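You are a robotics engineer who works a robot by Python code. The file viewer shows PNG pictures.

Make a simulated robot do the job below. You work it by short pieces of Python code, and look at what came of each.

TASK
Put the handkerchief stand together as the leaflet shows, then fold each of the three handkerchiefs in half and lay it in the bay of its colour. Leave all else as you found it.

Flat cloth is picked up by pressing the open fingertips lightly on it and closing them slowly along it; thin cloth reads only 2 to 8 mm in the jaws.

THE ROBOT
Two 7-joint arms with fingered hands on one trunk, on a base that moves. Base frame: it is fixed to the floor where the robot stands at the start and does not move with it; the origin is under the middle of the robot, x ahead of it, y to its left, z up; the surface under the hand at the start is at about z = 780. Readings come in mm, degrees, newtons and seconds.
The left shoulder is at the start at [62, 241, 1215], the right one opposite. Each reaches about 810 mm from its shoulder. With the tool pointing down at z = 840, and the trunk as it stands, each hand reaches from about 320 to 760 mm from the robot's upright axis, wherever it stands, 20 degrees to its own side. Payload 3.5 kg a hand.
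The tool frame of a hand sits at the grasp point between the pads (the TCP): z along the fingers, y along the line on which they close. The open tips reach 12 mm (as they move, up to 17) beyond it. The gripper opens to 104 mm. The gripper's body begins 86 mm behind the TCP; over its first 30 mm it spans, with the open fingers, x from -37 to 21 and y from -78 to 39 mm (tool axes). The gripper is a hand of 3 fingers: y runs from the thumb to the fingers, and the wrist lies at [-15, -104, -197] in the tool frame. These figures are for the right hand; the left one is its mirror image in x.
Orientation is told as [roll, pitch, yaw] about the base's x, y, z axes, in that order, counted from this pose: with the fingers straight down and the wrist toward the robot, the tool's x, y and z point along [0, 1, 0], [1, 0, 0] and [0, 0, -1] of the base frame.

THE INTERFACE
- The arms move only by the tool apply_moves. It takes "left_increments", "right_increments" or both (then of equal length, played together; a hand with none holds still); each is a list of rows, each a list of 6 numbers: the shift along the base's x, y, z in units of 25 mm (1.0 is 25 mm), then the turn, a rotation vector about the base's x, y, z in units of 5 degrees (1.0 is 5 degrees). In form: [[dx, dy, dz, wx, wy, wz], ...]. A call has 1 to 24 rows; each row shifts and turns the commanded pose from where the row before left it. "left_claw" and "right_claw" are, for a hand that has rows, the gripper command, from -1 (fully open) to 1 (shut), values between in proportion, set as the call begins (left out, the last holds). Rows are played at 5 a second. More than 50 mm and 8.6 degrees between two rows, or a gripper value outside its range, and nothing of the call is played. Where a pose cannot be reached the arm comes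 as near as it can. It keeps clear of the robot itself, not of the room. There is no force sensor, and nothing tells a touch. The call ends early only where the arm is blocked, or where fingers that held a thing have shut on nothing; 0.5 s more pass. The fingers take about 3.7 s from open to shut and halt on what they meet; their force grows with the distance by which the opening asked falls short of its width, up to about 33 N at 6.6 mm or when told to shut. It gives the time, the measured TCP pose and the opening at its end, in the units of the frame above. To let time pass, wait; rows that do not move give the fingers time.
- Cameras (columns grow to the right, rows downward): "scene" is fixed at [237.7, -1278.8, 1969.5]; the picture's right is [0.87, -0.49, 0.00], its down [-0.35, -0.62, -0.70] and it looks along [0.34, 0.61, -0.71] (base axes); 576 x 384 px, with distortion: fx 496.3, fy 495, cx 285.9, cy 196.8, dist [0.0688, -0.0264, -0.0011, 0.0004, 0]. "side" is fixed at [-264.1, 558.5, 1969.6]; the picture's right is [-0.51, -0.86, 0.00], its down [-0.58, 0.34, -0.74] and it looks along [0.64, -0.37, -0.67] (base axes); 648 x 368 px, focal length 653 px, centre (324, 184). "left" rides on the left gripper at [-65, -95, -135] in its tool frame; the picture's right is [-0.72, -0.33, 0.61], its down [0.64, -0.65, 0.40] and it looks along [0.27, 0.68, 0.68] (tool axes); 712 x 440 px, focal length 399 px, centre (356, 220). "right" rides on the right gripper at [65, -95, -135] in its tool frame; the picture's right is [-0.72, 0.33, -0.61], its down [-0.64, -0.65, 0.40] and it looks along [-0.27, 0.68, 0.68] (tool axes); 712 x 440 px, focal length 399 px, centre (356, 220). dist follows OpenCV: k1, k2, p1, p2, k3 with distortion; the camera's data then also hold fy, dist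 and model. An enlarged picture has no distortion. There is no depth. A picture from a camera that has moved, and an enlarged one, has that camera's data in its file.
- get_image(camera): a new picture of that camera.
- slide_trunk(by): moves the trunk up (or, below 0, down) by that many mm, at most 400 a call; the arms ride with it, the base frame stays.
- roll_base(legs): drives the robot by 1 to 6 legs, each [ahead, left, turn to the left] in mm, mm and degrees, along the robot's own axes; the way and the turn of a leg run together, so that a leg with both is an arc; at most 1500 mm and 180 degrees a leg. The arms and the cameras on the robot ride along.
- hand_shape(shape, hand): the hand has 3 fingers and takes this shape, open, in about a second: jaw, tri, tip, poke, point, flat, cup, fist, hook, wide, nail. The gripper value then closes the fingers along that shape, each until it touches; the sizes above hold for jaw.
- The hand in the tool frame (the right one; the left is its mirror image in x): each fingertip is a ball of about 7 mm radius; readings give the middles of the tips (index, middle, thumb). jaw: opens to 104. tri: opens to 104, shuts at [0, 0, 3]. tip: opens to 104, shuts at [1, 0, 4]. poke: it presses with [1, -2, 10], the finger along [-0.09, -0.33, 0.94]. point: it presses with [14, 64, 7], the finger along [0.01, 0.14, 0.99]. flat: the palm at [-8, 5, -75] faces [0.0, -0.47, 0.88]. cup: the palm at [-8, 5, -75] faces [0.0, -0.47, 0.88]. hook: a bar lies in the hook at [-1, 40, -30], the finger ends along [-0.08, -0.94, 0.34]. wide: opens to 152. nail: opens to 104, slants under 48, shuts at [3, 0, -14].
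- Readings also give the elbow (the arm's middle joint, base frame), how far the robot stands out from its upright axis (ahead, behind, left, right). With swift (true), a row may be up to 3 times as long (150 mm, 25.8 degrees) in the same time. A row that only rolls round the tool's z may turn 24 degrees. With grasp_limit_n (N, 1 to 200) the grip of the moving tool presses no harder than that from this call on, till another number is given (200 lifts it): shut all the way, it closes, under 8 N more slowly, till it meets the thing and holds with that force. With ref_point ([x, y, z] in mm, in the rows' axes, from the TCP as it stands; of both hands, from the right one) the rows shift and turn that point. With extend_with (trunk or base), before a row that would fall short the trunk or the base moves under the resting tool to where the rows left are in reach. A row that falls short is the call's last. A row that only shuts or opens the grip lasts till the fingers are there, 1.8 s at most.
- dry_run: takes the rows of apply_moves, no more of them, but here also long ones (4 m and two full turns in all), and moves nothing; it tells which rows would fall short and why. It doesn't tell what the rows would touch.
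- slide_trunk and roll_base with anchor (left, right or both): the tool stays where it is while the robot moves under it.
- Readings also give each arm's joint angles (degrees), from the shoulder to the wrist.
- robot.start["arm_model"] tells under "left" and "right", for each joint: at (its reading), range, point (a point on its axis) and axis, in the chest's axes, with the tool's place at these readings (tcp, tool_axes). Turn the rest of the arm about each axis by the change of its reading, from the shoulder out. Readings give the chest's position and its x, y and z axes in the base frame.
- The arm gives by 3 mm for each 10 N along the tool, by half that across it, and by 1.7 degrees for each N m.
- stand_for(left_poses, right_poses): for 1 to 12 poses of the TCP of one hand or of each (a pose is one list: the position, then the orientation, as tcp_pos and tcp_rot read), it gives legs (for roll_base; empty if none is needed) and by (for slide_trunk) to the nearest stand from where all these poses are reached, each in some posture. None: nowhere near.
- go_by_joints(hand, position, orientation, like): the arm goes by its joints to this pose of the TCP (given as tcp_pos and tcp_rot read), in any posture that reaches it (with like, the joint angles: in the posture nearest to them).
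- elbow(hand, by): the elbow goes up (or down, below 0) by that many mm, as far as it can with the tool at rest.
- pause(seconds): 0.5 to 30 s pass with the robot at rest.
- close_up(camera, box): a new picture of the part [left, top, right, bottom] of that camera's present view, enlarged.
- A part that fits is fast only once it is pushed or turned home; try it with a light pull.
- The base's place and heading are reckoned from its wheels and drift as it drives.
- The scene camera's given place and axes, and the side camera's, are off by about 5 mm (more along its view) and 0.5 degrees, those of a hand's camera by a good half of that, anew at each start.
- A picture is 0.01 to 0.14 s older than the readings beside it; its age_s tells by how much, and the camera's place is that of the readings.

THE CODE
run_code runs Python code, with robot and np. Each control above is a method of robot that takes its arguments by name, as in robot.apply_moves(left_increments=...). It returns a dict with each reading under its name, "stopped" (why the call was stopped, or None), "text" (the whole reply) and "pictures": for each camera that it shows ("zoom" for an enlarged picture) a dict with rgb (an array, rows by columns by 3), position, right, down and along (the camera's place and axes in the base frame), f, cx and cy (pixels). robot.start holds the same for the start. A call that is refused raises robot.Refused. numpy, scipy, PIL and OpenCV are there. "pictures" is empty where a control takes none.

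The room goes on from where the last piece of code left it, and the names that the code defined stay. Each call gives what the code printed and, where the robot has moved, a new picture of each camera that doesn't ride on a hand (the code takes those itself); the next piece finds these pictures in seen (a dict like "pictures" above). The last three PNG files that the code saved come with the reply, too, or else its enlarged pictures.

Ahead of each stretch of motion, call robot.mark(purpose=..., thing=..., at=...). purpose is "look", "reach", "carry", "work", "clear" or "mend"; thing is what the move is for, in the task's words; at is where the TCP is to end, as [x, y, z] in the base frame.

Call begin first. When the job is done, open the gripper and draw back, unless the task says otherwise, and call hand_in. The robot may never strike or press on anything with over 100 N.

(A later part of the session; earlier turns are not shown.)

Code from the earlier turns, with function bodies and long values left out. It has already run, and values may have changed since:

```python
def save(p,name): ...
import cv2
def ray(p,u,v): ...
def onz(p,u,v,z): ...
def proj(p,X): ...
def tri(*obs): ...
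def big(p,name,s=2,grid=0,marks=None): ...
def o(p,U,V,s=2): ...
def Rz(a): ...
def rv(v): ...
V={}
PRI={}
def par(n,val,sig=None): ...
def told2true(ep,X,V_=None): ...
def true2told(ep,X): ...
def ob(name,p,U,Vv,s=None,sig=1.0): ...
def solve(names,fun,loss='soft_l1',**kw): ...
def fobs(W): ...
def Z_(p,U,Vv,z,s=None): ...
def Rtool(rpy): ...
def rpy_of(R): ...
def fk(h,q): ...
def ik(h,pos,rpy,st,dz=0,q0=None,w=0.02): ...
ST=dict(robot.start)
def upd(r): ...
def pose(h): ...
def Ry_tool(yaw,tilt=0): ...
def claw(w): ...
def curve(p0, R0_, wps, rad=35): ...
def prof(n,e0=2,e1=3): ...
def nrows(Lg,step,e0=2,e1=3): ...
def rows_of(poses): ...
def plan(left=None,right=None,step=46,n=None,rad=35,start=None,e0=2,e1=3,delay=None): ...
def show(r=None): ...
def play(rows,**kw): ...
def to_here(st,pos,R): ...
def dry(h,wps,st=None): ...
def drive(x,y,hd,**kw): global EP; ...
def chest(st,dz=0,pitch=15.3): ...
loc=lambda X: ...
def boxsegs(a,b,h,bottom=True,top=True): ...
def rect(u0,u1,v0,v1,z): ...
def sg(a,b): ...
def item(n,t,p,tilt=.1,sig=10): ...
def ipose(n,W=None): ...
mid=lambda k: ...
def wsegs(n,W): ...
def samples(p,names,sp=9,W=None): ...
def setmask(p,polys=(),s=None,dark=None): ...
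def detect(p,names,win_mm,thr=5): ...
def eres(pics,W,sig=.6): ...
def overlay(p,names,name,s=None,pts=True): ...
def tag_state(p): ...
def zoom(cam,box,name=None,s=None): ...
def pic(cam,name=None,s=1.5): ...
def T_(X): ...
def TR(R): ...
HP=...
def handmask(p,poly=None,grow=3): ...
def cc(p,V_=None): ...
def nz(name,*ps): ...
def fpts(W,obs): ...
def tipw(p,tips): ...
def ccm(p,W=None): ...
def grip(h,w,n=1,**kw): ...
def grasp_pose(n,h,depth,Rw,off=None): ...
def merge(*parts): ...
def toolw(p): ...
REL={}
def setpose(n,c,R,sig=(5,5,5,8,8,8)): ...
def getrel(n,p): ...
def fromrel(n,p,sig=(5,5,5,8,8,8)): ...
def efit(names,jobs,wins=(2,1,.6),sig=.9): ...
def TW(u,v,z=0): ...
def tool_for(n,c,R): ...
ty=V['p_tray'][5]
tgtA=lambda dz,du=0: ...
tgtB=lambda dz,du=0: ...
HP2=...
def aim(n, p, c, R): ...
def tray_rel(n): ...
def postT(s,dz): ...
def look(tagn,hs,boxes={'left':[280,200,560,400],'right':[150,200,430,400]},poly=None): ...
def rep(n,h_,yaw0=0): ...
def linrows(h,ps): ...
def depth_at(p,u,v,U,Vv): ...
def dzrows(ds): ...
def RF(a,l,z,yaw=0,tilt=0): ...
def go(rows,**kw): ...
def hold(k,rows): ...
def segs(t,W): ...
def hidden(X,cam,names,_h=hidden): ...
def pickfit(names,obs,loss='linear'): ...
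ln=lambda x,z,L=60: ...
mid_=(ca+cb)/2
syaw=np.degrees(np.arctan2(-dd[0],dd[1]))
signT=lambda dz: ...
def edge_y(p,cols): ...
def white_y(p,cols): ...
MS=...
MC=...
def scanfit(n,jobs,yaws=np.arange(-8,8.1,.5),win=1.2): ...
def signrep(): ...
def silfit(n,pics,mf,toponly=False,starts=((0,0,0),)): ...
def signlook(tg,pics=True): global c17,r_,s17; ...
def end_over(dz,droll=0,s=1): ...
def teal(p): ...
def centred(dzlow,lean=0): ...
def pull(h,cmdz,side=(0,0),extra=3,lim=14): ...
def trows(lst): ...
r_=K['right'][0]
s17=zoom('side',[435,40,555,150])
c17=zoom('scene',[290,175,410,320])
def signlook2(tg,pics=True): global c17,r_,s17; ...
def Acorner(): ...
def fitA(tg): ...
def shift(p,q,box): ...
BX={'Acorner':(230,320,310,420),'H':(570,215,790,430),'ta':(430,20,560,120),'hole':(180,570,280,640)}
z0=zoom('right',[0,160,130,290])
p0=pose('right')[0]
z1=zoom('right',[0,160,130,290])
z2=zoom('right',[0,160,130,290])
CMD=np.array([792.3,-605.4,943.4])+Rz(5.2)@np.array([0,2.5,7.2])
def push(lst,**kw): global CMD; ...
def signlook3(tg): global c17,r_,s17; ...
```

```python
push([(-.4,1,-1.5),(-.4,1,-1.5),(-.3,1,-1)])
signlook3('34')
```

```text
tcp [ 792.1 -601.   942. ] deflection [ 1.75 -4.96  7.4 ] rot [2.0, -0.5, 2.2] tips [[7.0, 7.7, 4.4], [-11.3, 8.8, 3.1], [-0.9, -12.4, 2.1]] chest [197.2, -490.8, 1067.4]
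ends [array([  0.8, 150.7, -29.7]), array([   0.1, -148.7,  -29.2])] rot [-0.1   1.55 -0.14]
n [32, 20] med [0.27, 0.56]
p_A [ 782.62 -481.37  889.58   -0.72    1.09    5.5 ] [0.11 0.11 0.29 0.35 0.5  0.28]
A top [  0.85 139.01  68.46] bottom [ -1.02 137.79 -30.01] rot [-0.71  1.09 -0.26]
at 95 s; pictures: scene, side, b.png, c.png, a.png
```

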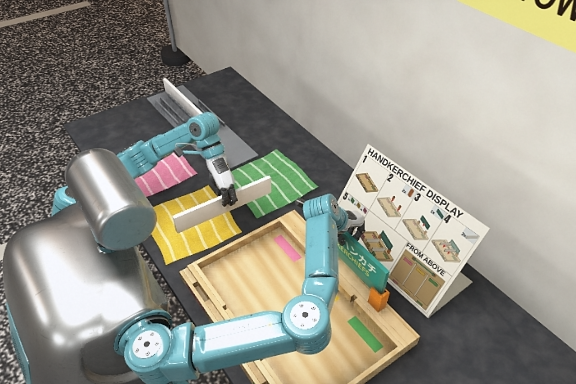

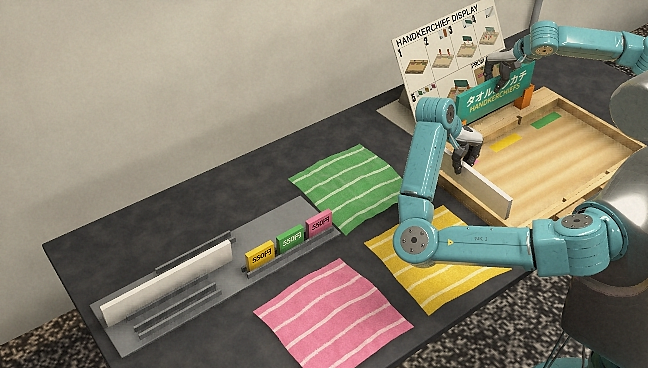

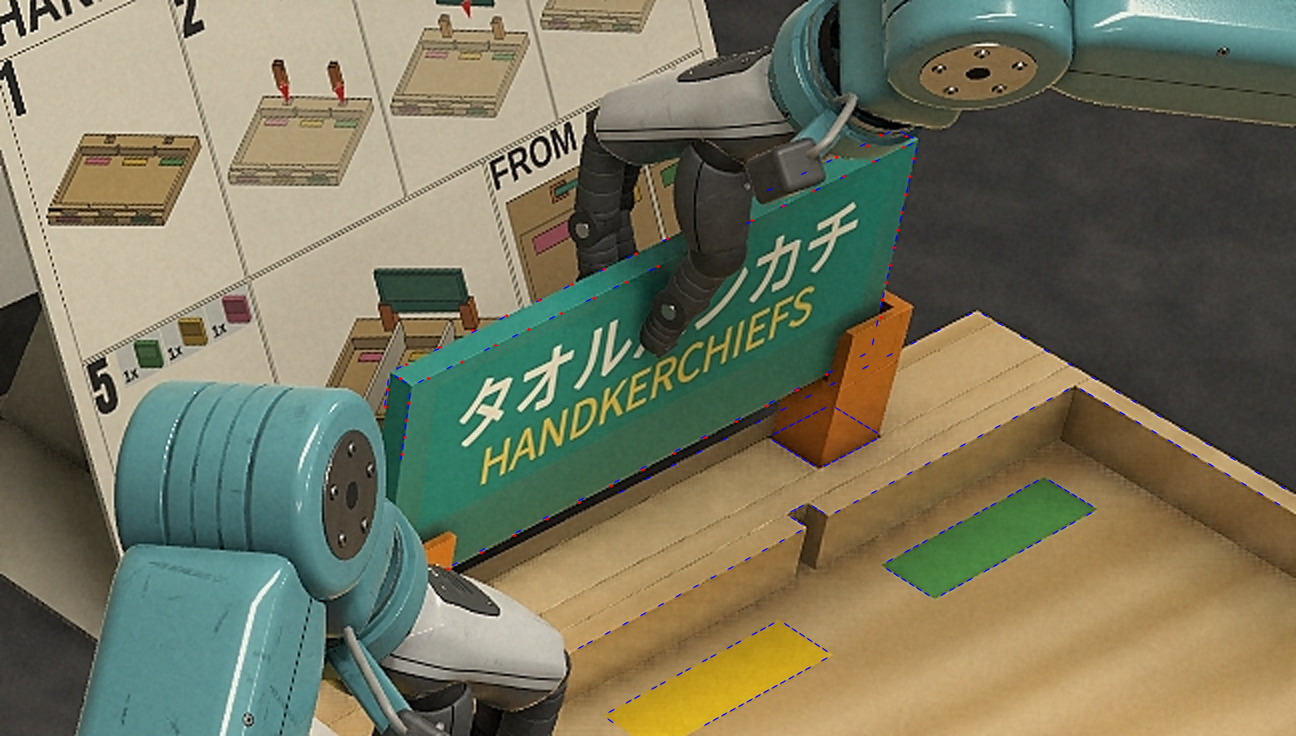

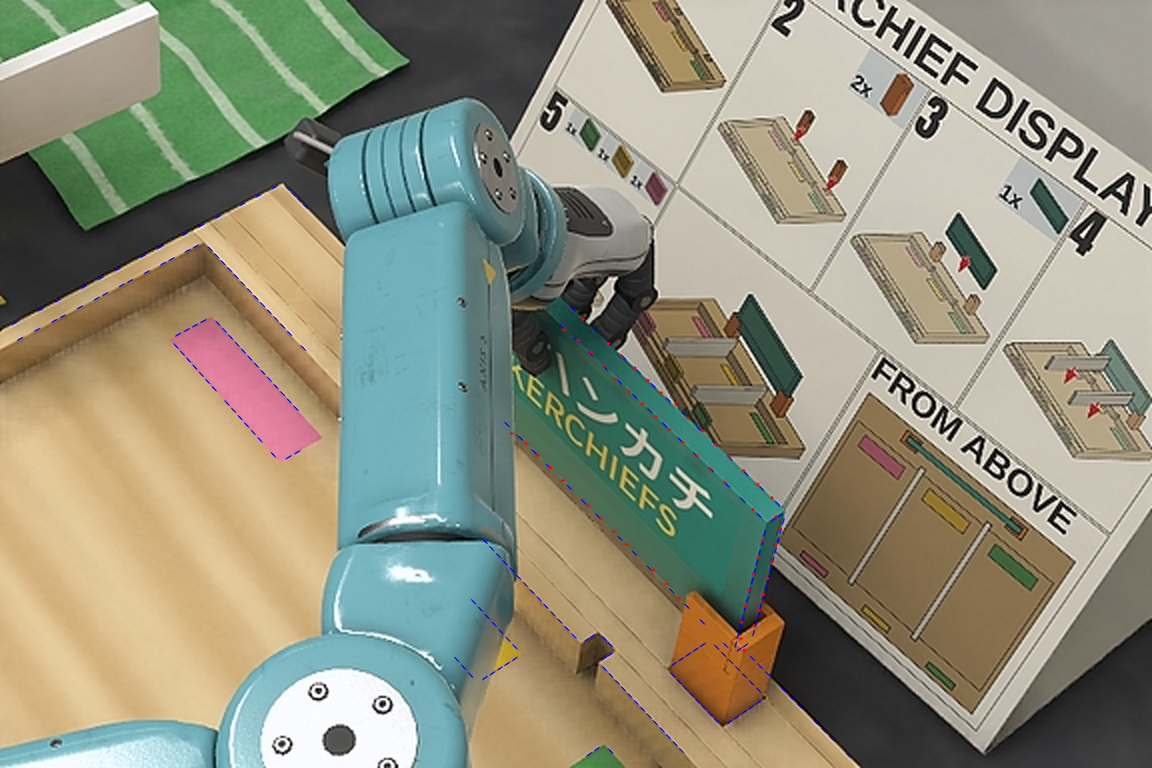

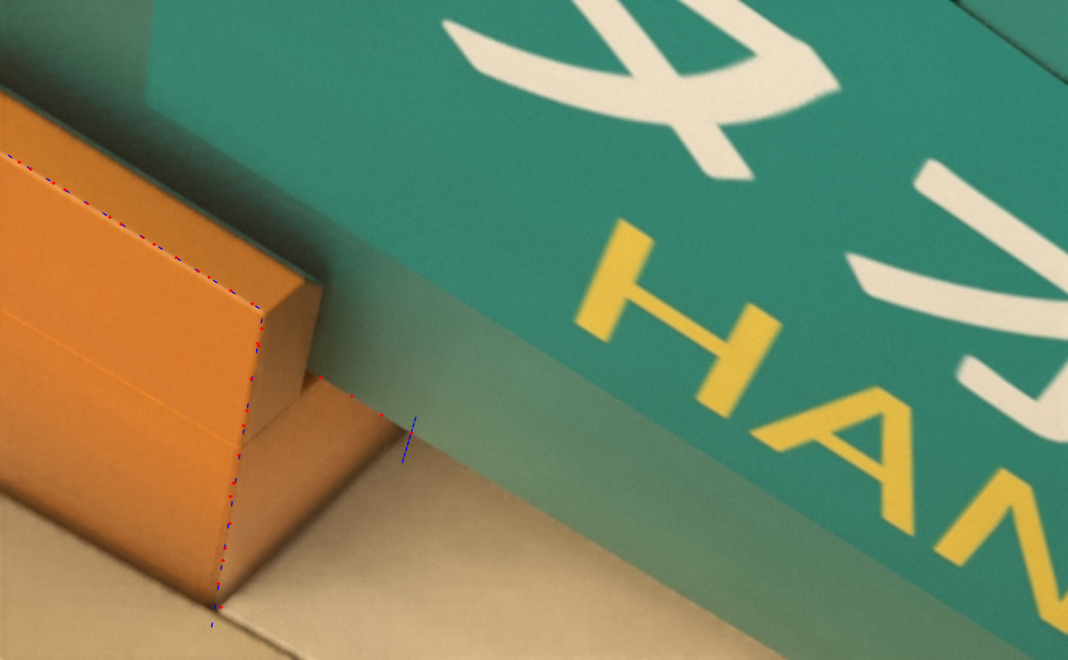

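```python
d=Rz(-5.2)@(pose('right')[0]-CMD)+[-1.2,-.6,.2]
push([tuple(d*.4),tuple(d*.35),tuple(d*.25)],grasp_limit_n=14)
p0=pose('right')[0]
push([(0,0,1.2),(0,0,1.2)]);print('rose',pose('right')[0]-p0)
signlook3('35')
```

```text
tcp [ 790.8 -601.7  942.9] deflection [-0.16  0.01  0.7 ] rot [2.0, 0.0, 2.6] tips [[4.5, 8.0, 4.3], [-10.5, 8.5, 3.9], [-0.2, -12.9, 3.7]] chest [198.0, -490.1, 1067.2]
tcp [ 790.9 -601.8  943.3] deflection [-0.06 -0.09 -1.3 ] rot [2.0, 0.1, 2.6] tips [[4.5, 8.0, 4.3], [-10.5, 8.5, 3.9], [-0.8, -12.9, 3.2]] chest [198.4, -490.1, 1067.1]
rose [ 0.1 -0.1  0.4]
ends [array([  0.9, 150.3, -29.6]), array([   0.1, -149.1,  -29.1])] rot [-0.09  0.31 -0.14]
n [32, 17] med [0.2, 0.78]
p_A [ 782.65 -481.5   889.44   -0.69    1.19    5.47] [0.11 0.11 0.3  0.36 0.51 0.26]
A top [  0.87 138.87  68.32] bottom [ -1.18 137.7  -30.15] rot [-0.69  1.19 -0.3 ]
at 97 s; pictures: scene, side, b.png, c.png, a.png
```

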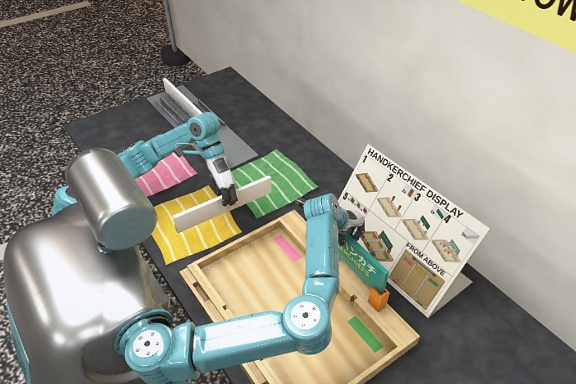

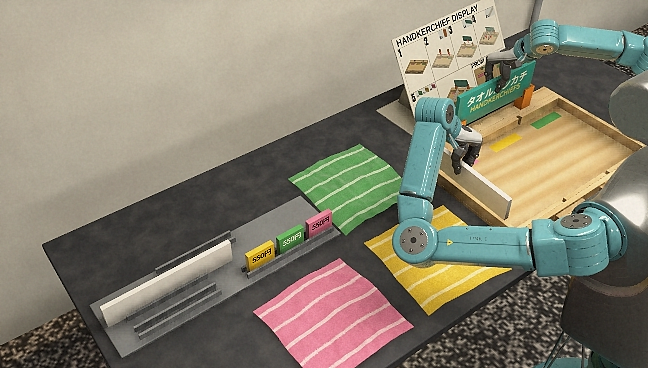

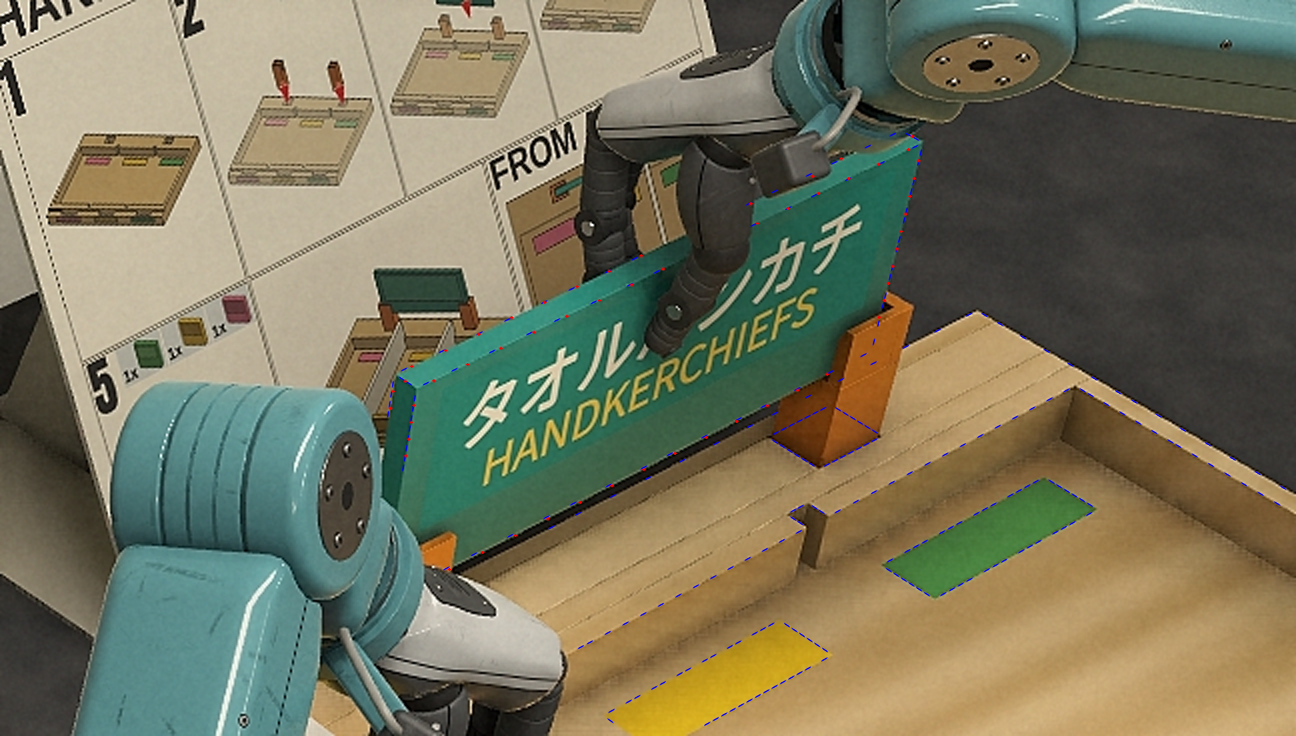

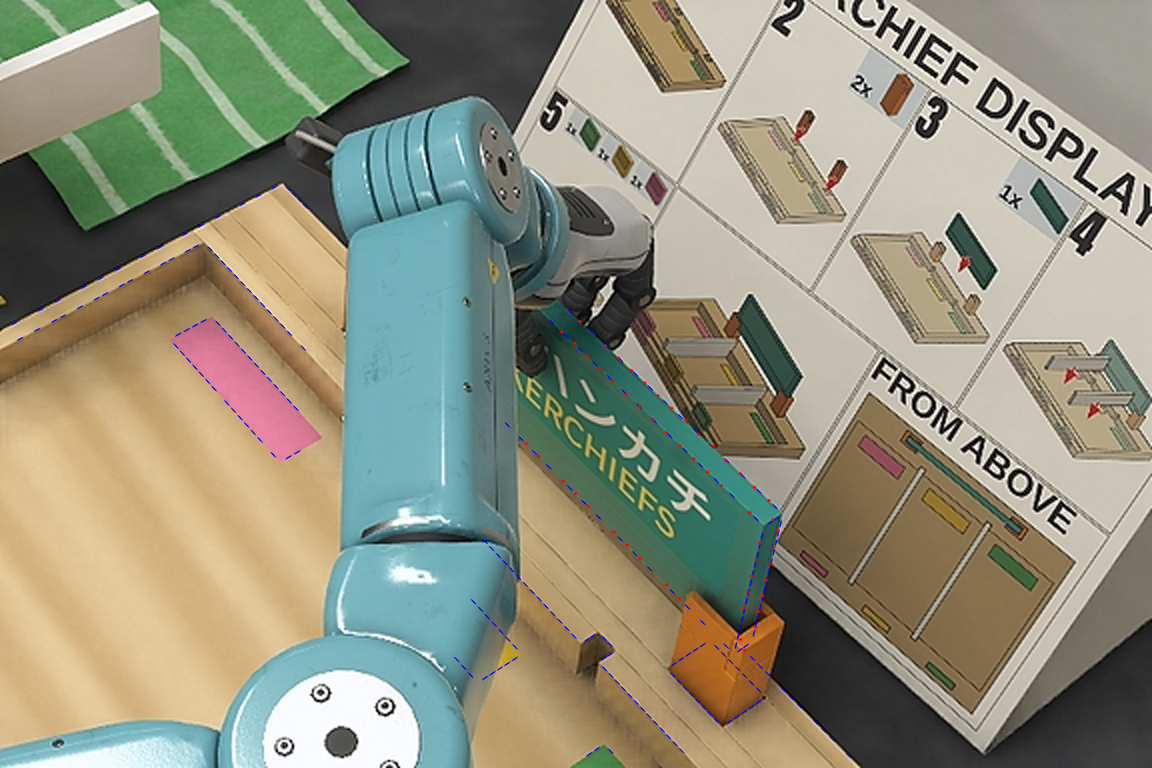

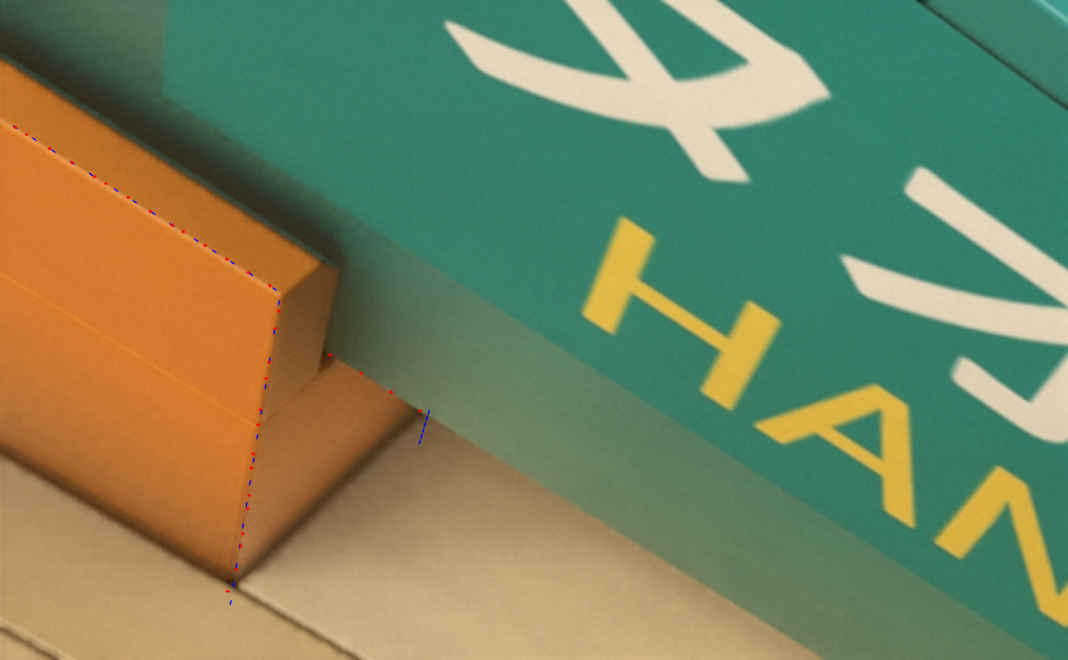

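```python
SIGNP=V['p_sign'].copy()
Kl=look('36',['left'],poly=HP2);l=Kl['left'][0];fromrel('div1',l,(3,3,3,3,3,6))
s14b=zoom('side',[425,135,545,230]);c14b=zoom('scene',[165,160,285,240])
setmask(s14b,[[(0,0),(640,0),(600,190),(545,250),(470,200),(470,300),(420,315),(380,170),(335,110),(240,736),(0,736)]])
setmask(c14b,[[(390,0),(600,0),(700,400),(640,450),(545,450),(480,330)]])
def multifit(n,pics,starts,extra=(),wins=(2.5,1.5,.8),about=None,ctx=()):
    c0,R0_=ipose(n);sig=PRI['p_'+n][1];best=None;pv=about if about is not None else c0
    for s in starts:
        dR=R0_@rv(s)@R0_.T;setpose(n,pv+dR@(c0-pv),dR@R0_,sig)
        for w in wins:
            [detect(p,[n],w) for p in pics]
            pp=[p for p in pics if p['E']]
            solve(['p_'+n],lambda W:eres(pp,W,.9),loss='cauchy',max_nfev=15)
        sc=np.sum(np.abs(eres(pp,V,1))<.5)
        if best is None or sc>best[0]:best=(sc,V['p_'+n].copy())
    V['p_'+n]=best[1];print('score',best[0])
multifit('div1',[l,s14b,c14b],[(0,0,y) for y in np.arange(-9,9.1,1.5)])
rep('div1',65.8,-90);print(getrel('div1',l),ST['left_fingertips'])
overlay(l,['tray','div1'],'a.png');overlay(c14b,['div1'],'b.png')
```

```text
score 116
div1 top [-186.85  326.13  141.52] bottom [-188.19  324.48   75.76] rot [-1.46  1.14 -2.23]
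(array([  1.13,  -3.2 , -17.74]), array([[-0.04,  1.  ,  0.02],
       [ 1.  ,  0.04, -0.03],
       [-0.03,  0.02, -1.  ]])) [[-4.5, 6.4, 3.0], [11.1, 8.4, 4.0], [1.3, -13.8, 3.1]]
at 97 s; pictures: a.png, b.png
```

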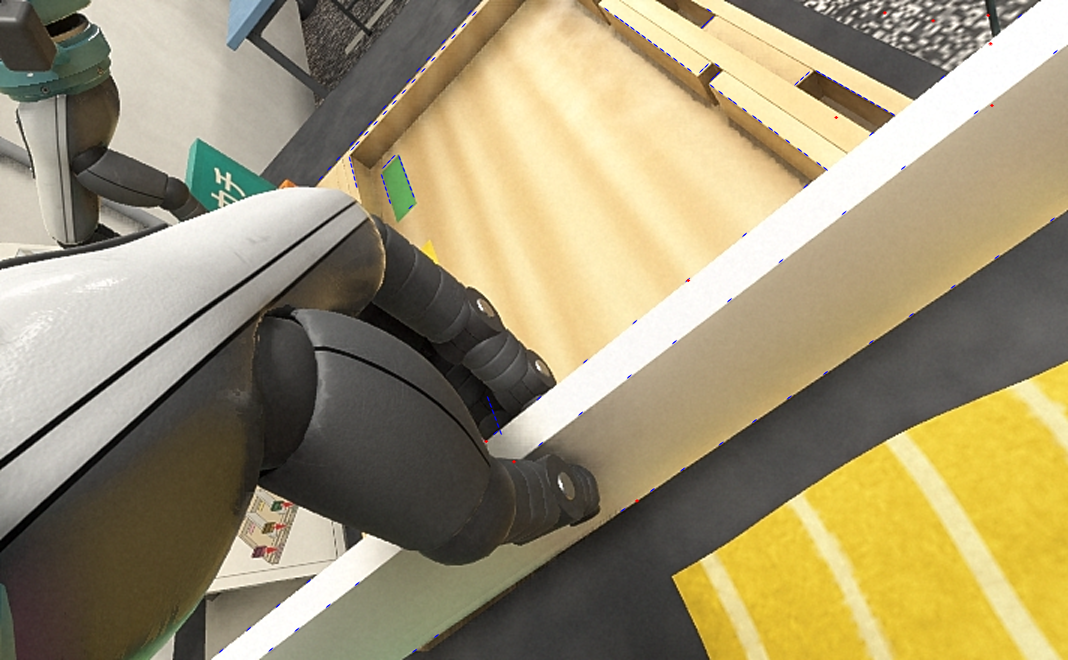

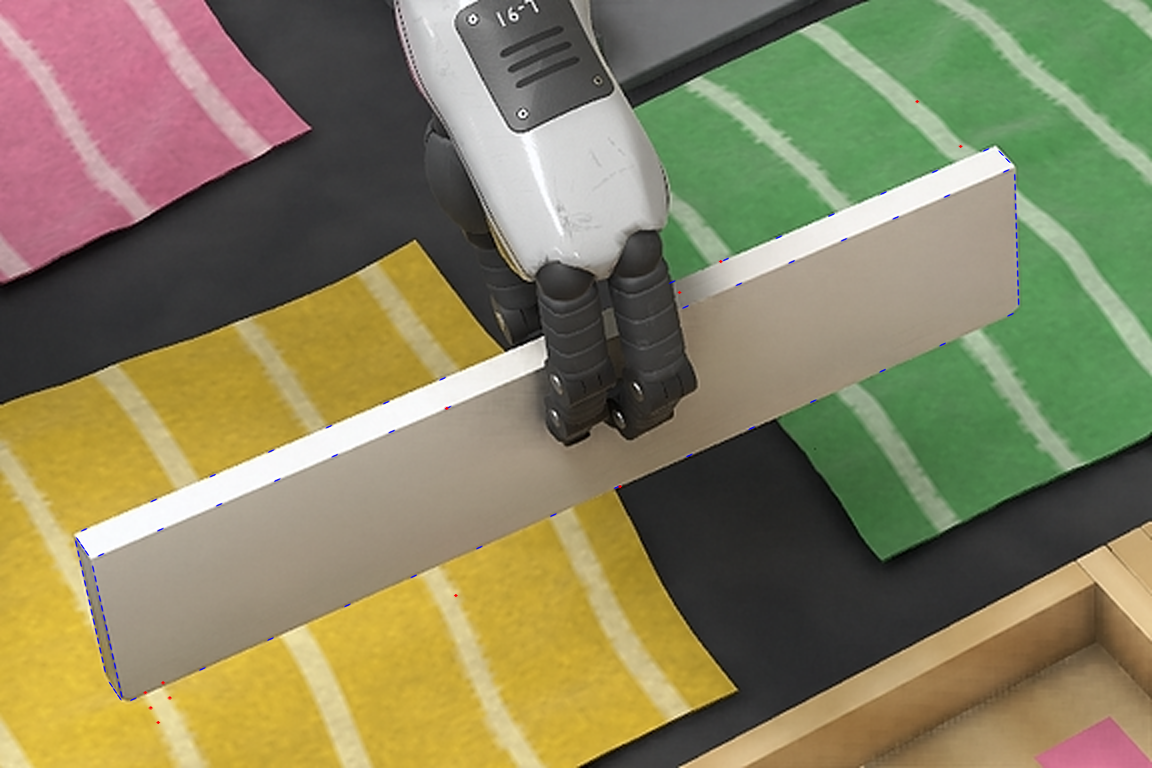

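```python
import inspect
show()
print({k:np.round(v,2) for k,v in V.items() if k.startswith('p_') or k.startswith('e') or k.startswith('d_')})
```

```text
left [572.0, -304.8, 944.9] [-0.2, 0.0, -84.7] w 5.2 q [80.4, 40.9, -39.4, 106.8, 99.8, -94.9, -27.9] elb [408.0, -47.0, 981.0]
right [790.9, -601.8, 943.3] [2.0, 0.1, 2.6] w 4.5 q [114.2, 32.9, -88.6, 84.7, 67.4, -74.1, 57.6] elb [514.0, -845.0, 1104.0]
t 97.0 base [104.5, -497.1, 4.8] chest [198.4, -490.1, 1067.1] stopped None
{'e1': array([ 0.49, -0.09, -0.12]), 'd_post': array([27.83, 39.61, 94.  , 28.  ]), 'd_tag': array([13.9, 69.8, 57. ]), 'd_sign': array([ 12. , 299.4, 105.6]), 'd_div': array([ 12.  , 311.55,  61.36]), 'd_tray': array([  29.55,   41.6 ,  138.74,   25.16,  271.37,  -40.54,  259.62, -330.32,   87.86,   13.68,   11.82,   -7.94, -364.17,   14.6 ,   71.59,  175.69, -381.  ,
        -29.34,  -85.41,  -55.54,  109.77]), 'p_A': array([ 782.65, -481.5 ,  889.44,   -0.69,    1.19,    5.47]), 'p_B': array([ 809.66, -757.79,  889.83,    0.  ,    0.  , -174.24]), 'p_pink': array([690.18,   8.94, 851.33,   0.07,  -0.06,   6.96]), 'p_green': array([679.83,  93.11, 851.37,   0.03,  -0.05,   7.12]), 'p_yellow': array([669.53, 177.32, 851.24,   0.04,   0.07,   7.  ]), 'p_sign': array([ 796.65, -619.18,  970.99,   -0.09,    0.31,    5.86]), 'p_div1': array([ 577.09, -314.04,  962.64,   -1.11,   -1.48,  -86.47]), 'p_div2': array([704.69, 382.3 , 854.1 ,   0.22,  -0.25,   7.22]), 'p_tray': array([ 795.73, -619.76,  821.13,   -0.  ,    0.  ,    5.76]), 'e2': array([ -0.21, -13.44,   0.16]), 'e3': array([ -2.79, -10.23,   0.64]), 'e4': array([  6.2 , -17.26,   0.58])}
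at 97 s; pictures: none, as the robot has not moved
```

```python
ps=pic('scene','s.png',2);pd=pic('side','d.png',2)
overlay(l[0],['div1'],'l.png')
ty=V['p_tray'][5]
for hgt in (75,36):
    c=TW(-185.4,87.9,hgt);R=Rz(ty-90)
    P,Rt=aim('div1',l[0],c,R);print(P,rpy_of(Rt))
    print(dry('left',[(P,Rt)]))
print(l[0]['tool'], pose('left'))
```

```text
Traceback (most recent call last):
  File "code79", line 2, in <module>
    overlay(l[0],['div1'],'l.png')
            ~^^^
KeyError: 0
at 97 s; pictures: s.png, d.png
```

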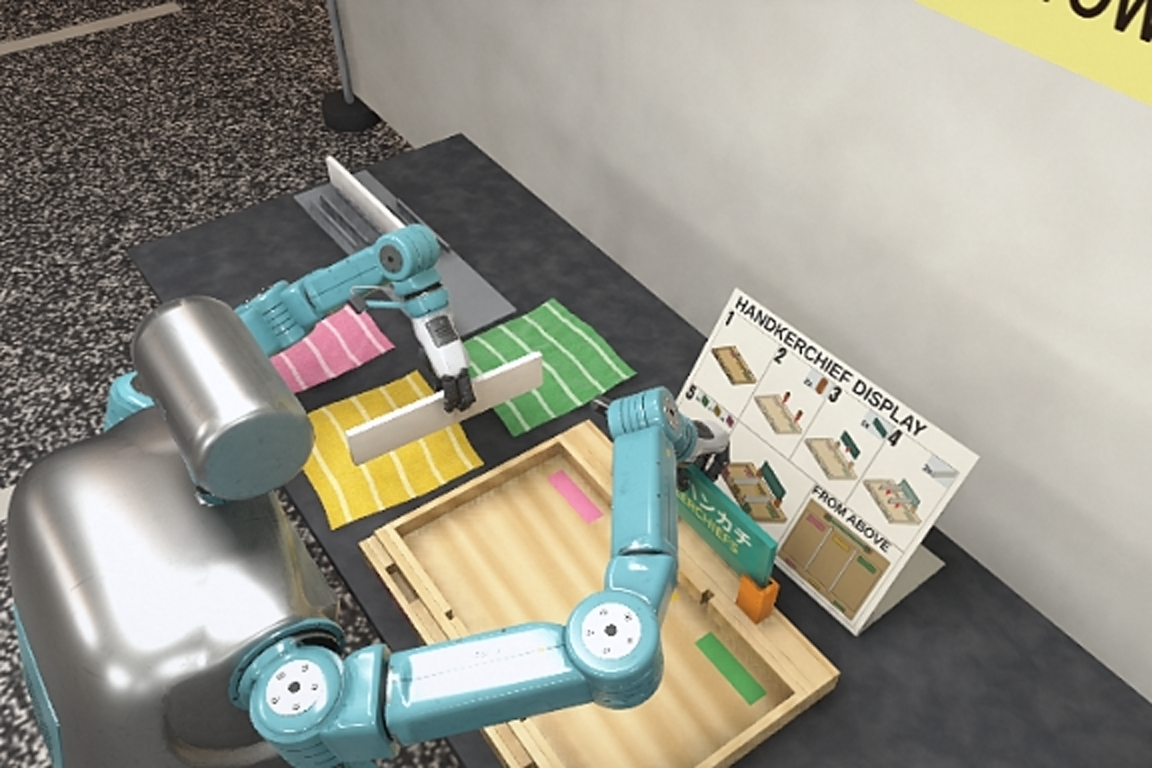

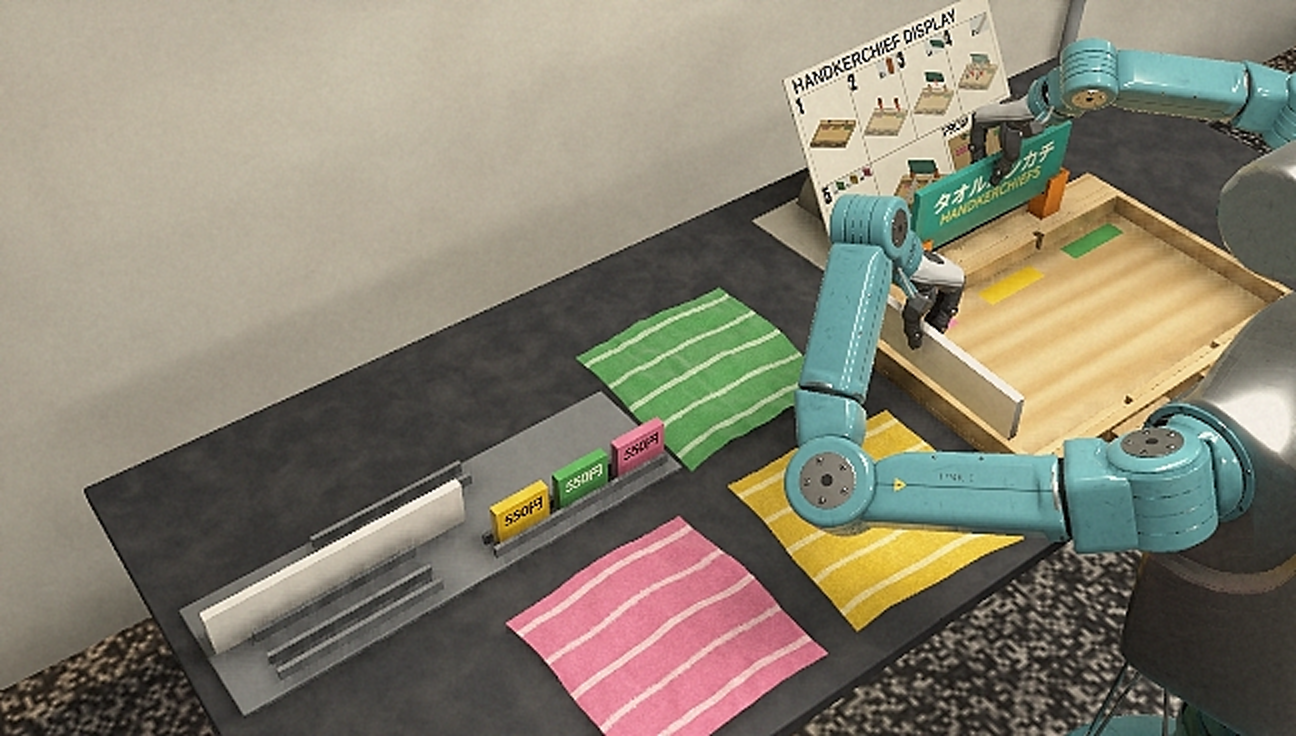

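```python
overlay(l,['div1'],'l.png')
ty=V['p_tray'][5]
for hgt in (75,36):
    c=TW(-185.4,87.9,hgt);R=Rz(ty-90)
    P,Rt=aim('div1',l,c,R);print(P,rpy_of(Rt))
    print(dry('left',[(P,Rt)]))
print(l['tool'], pose('left'))
print(REL['div1'])
```

```text
[ 595.39 -541.47  878.29] [  0.97   1.43 -82.45]
every row is in reach
left fingertips at the last pose, as now bent (base frame): [[592.0, -550.0, 875.0], [608.0, -550.0, 874.0], [595.0, -528.0, 874.0]]
[ 595.39 -541.47  839.29] [  0.97   1.43 -82.45]
every row is in reach
left fingertips at the last pose, as now bent (base frame): [[592.0, -550.0, 836.0], [608.0, -550.0, 835.0], [595.0, -528.0, 836.0]]
(array([ 572. , -304.8,  944.9]), array([[ 1.  ,  0.09, -0.  ],
       [ 0.09, -1.  , -0.  ],
       [-0.  ,  0.  , -1.  ]])) (array([ 572. , -304.8,  944.9]), array([[ 1.  ,  0.09, -0.  ],
       [ 0.09, -1.  , -0.  ],
       [-0.  ,  0.  , -1.  ]]))
(array([  1.13,  -3.2 , -17.74]), array([[-0.04,  1.  ,  0.02],
       [ 1.  ,  0.04, -0.03],
       [-0.03,  0.02, -1.  ]]))
at 97 s; pictures: scene, side, l.png
```

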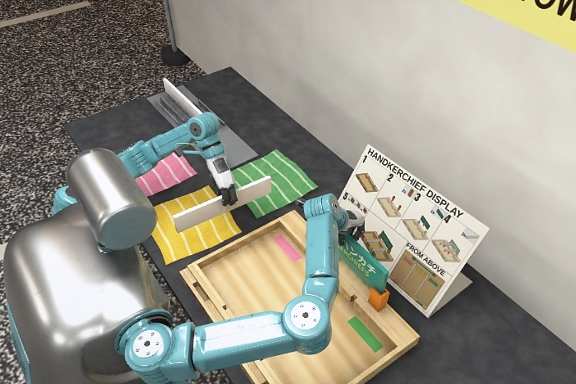

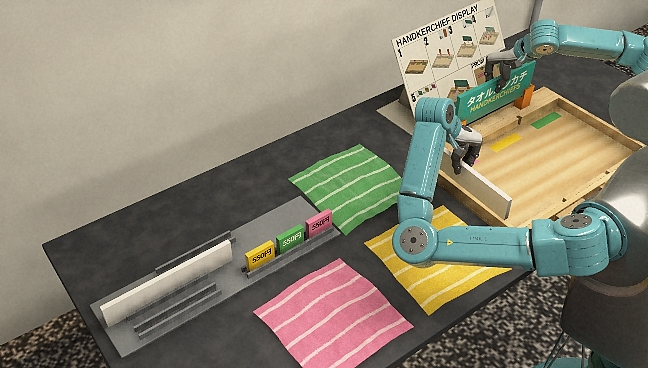

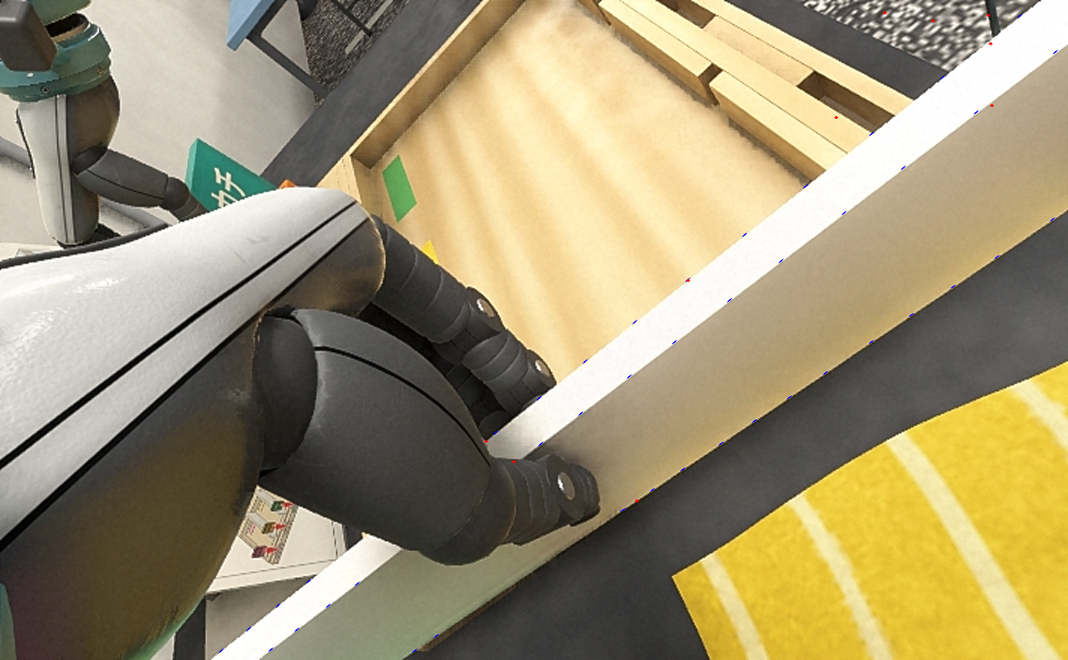

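```python
def camat(h,P,R):
    s=1 if h=='right' else -1
    m=np.array([s,1,1.])
    pos=np.array([65,-95,-135.])*m
    if h=='right': r_,d_,a_=np.array([-0.72,0.33,-0.61]),np.array([-0.64,-0.65,0.40]),np.array([-0.27,0.68,0.68])
    else: r_,d_,a_=np.array([-0.72,-0.33,0.61]),np.array([0.64,-0.65,0.40]),np.array([0.27,0.68,0.68])
    return P+R@pos,np.array([R@r_,R@d_,R@a_])
def vis(h,P,R,Xs):
    c,M=camat(h,P,R);out=[]
    for X in Xs:
        q=M@(T_(X)-c);u,v=356+399*q[0]/q[2],220+399*q[1]/q[2]
        um=u if h=='left' else 712-u
        inside=cv2.pointPolygonTest(HP.astype(np.float32),(float(um),float(v)),False)>=0
        out.append((int(u),int(v),int(np.linalg.norm(q)),'HID' if inside else ('ok' if 0<u<712 and 0<v<440 and q[2]>0 else 'out')))
    return out
Xs=[TW(-336,87.9,0),TW(-35,87.9,0)]
for a,lft,z,yw in [(480,-300,960,20),(480,-300,960,40),(450,-280,960,30),(520,-300,960,40),(450,-300,980,50),(420,-260,960,20),(560,-380,980,40)]:
    P,R=RF(a,lft,z,yw);print((a,lft,z,yw),vis('right',P,R,Xs),dry('right',[(pose('right')[0]+[0,0,60],None),(P,R)])[:60])
P,Rt=aim('div1',l,TW(-185.4,87.9,75),Rz(ty-90));print(vis('left',P,Rt,Xs))
```

```text
(480, -300, 960, 20) [(-378, 138, 333, 'out'), (224, 59, 426, 'ok')] every row is in reach
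right fingertips at the last pose, as 
(480, -300, 960, 40) [(-130, 46, 356, 'out'), (308, 105, 447, 'ok')] every row is in reach
right fingertips at the last pose, as 
(450, -280, 960, 30) [(-132, 112, 331, 'out'), (300, 97, 448, 'ok')] every row is in reach
right fingertips at the last pose, as 
(520, -300, 960, 40) [(-261, 28, 362, 'out'), (276, 101, 424, 'ok')] every row is in reach
right fingertips at the last pose, as 
(450, -300, 980, 50) [(26, 68, 383, 'ok'), (352, 146, 486, 'ok')] every row is in reach
right fingertips at the last pose, as 
(420, -260, 960, 20) [(-106, 174, 311, 'out'), (290, 85, 451, 'ok')] every row is in reach
right fingertips at the last pose, as 
(560, -380, 980, 40) [(-387, -92, 438, 'out'), (210, 41, 466, 'ok')] every row is in reach
right fingertips at the last pose, as 
[(714, 133, 225, 'out'), (249, 452, 306, 'out')]
at 97 s; pictures: scene, side
```

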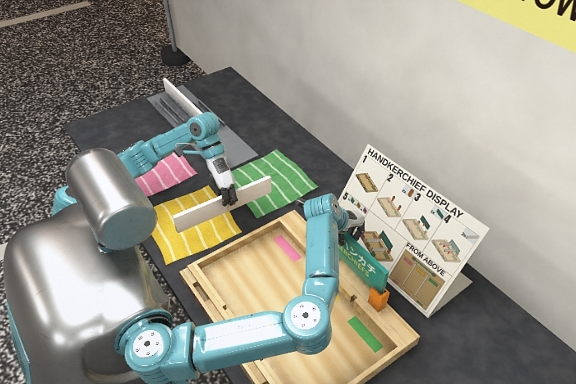

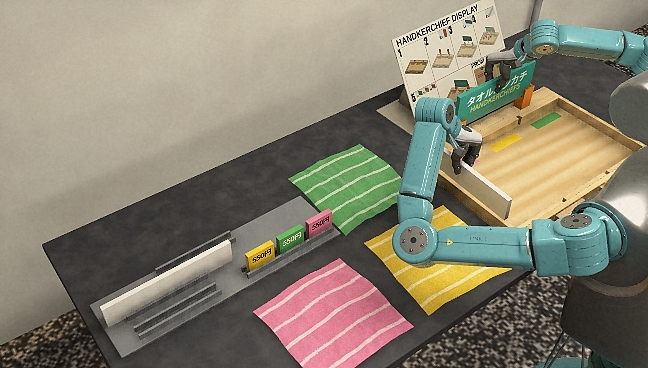

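```python
PR,RR=RF(440,-280,960,50)
print(vis('right',PR,RR,Xs))
p0,R0=pose('right')
robot.mark(purpose='clear',thing='sign',at=[float(x) for x in p0+[-10,0,60]])
rows=plan(right=[(p0+[0,0,65],None),(p0+[-70,-25,75],None),(PR,RR)],e0=2,e1=3,rad=30)
rr=rows['right_increments'];print(len(rr))
k=4
print(np.sum(np.array(rr[:k]),0)*25)
PL,RL=aim('div1',l,TW(-185.4,87.9,65.8+8),Rz(ty-90))
pl0,_=pose('left')
rl=plan(left=[(np.r_[PL[:2]+[-3,40],pl0[2]-35],RL),(PL,RL)],n=14,e0=3,e1=5,rad=40)
allr=merge(({'right_increments':rr},3),(rl,3+k))
print(len(allr['left_increments']),robot.dry_run(**allr)['text'])
```

```text
[(45, 76, 354, 'ok'), (372, 153, 470, 'ok')]
12
[-61.16 -22.69  72.55  -0.26  -0.16   3.65]
21 every row is in reach
left fingertips at the last pose, as now bent (base frame): [[591.0, -549.0, 874.0], [607.0, -549.0, 873.0], [595.0, -527.0, 874.0]]
right fingertips at the last pose, as now bent (base frame): [[568.0, -730.0, 958.0], [581.0, -739.0, 959.0], [560.0, -750.0, 959.0]]
at 97 s; pictures: scene, side
```

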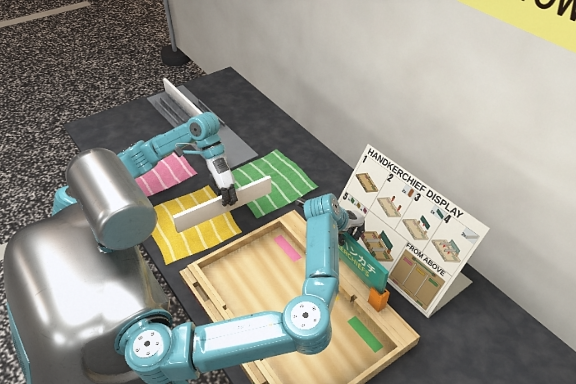

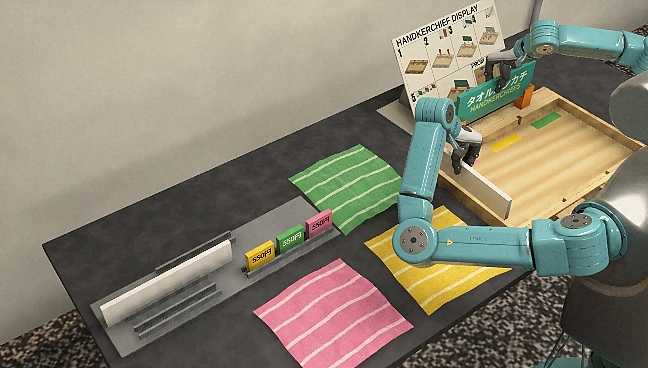

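```python
first={'right_increments':allr['right_increments'][:7]}
rest={a:b[7:] for a,b in allr.items()}
play(first,right_claw=claw(42))
show()
robot.mark(purpose='carry',thing='first divider',at=[float(x) for x in PL])
play(rest);show()
L=look('37',['left','right'],boxes={'left':[430,60,712,260],'right':[0,20,420,280]})
```

```text
left [572.0, -304.5, 944.8] [-0.3, 0.0, -84.7] w 5.6 q [80.1, 40.9, -39.5, 106.7, 99.7, -94.7, -28.2] elb [407.0, -47.0, 982.0]
right [730.0, -624.4, 1017.8] [2.0, -0.2, 3.1] w 40.6 q [122.2, 40.7, -84.6, 98.0, 74.0, -83.8, 59.9] elb [486.0, -883.0, 1138.0]
t 100.2 base [104.5, -497.1, 4.8] chest [197.6, -489.9, 1068.8] stopped None
left [594.9, -541.2, 877.5] [-1.1, 1.2, -84.9] w 5.6 q [83.2, 6.4, -58.9, 90.0, 76.8, -82.3, -15.7] elb [481.0, -216.0, 964.0]
right [566.8, -738.8, 962.1] [-2.0, -0.2, 52.4] w 40.6 q [114.9, 83.6, -79.0, 128.3, 102.8, -68.1, -1.5] elb [321.0, -1019.0, 1079.0]
t 103.4 base [104.5, -497.1, 4.8] chest [197.4, -490.2, 1068.7] stopped None
at 103 s; pictures: scene, side, 366_zoom.png, 368_zoom.png
```

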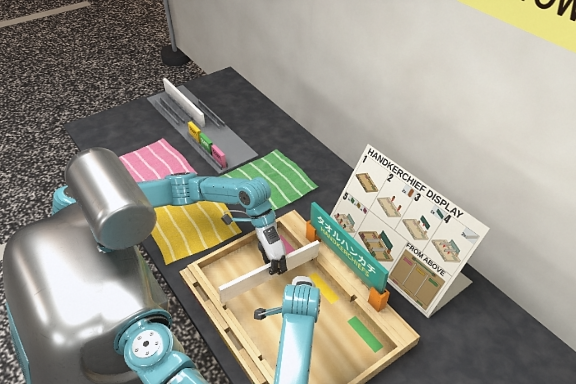

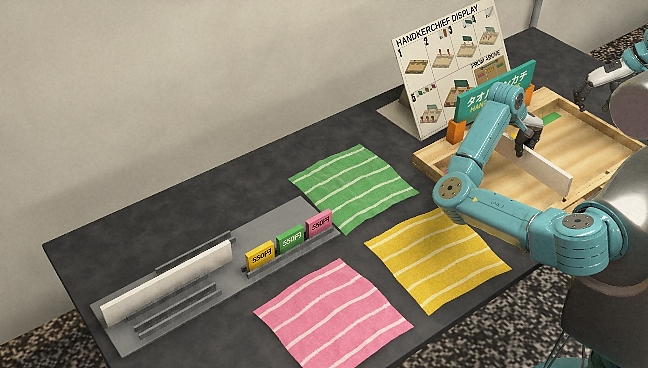

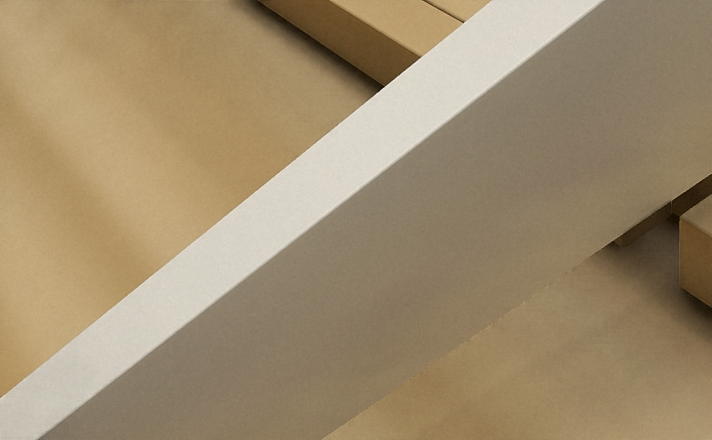

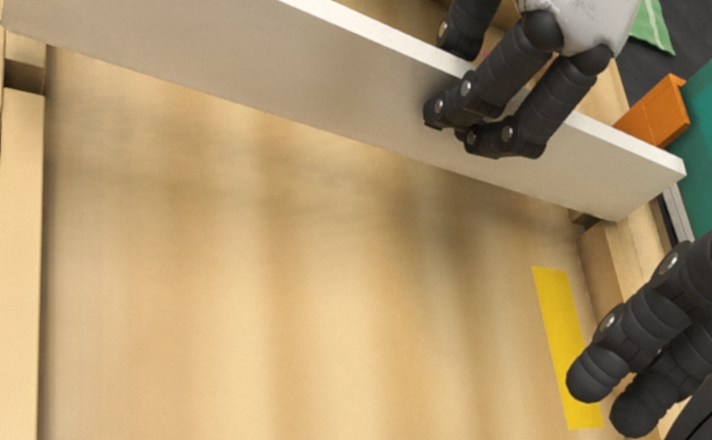

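```python
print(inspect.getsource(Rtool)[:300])
print(R0)
R0=np.array([[0,1,0],[1,0,0],[0,0,-1.]])
print(Rtool([0,0,0]),pose('left'))
L=look('38',['left','right'],boxes={'left':[430,60,712,260],'right':[0,0,440,272]})
fromrel('div1',L['left'][0]);rep('div1',65.8,-90)
zs=zoom('scene',[205,225,335,312]);zd=zoom('side',[480,120,620,220])
overlay(L['right'][0],['div1','tray'],'r.png');overlay(zs,['div1','tray'],'s.png');overlay(zd,['div1','tray'],'d.png')
```

```text
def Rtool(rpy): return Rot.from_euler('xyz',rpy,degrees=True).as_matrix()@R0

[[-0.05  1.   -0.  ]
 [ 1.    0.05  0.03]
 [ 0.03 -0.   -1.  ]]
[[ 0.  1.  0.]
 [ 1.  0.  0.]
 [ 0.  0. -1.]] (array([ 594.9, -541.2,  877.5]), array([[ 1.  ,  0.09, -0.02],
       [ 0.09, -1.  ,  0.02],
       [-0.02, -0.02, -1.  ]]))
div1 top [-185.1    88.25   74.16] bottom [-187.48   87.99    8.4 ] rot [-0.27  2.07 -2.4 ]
at 103 s; pictures: r.png, s.png, d.png
```

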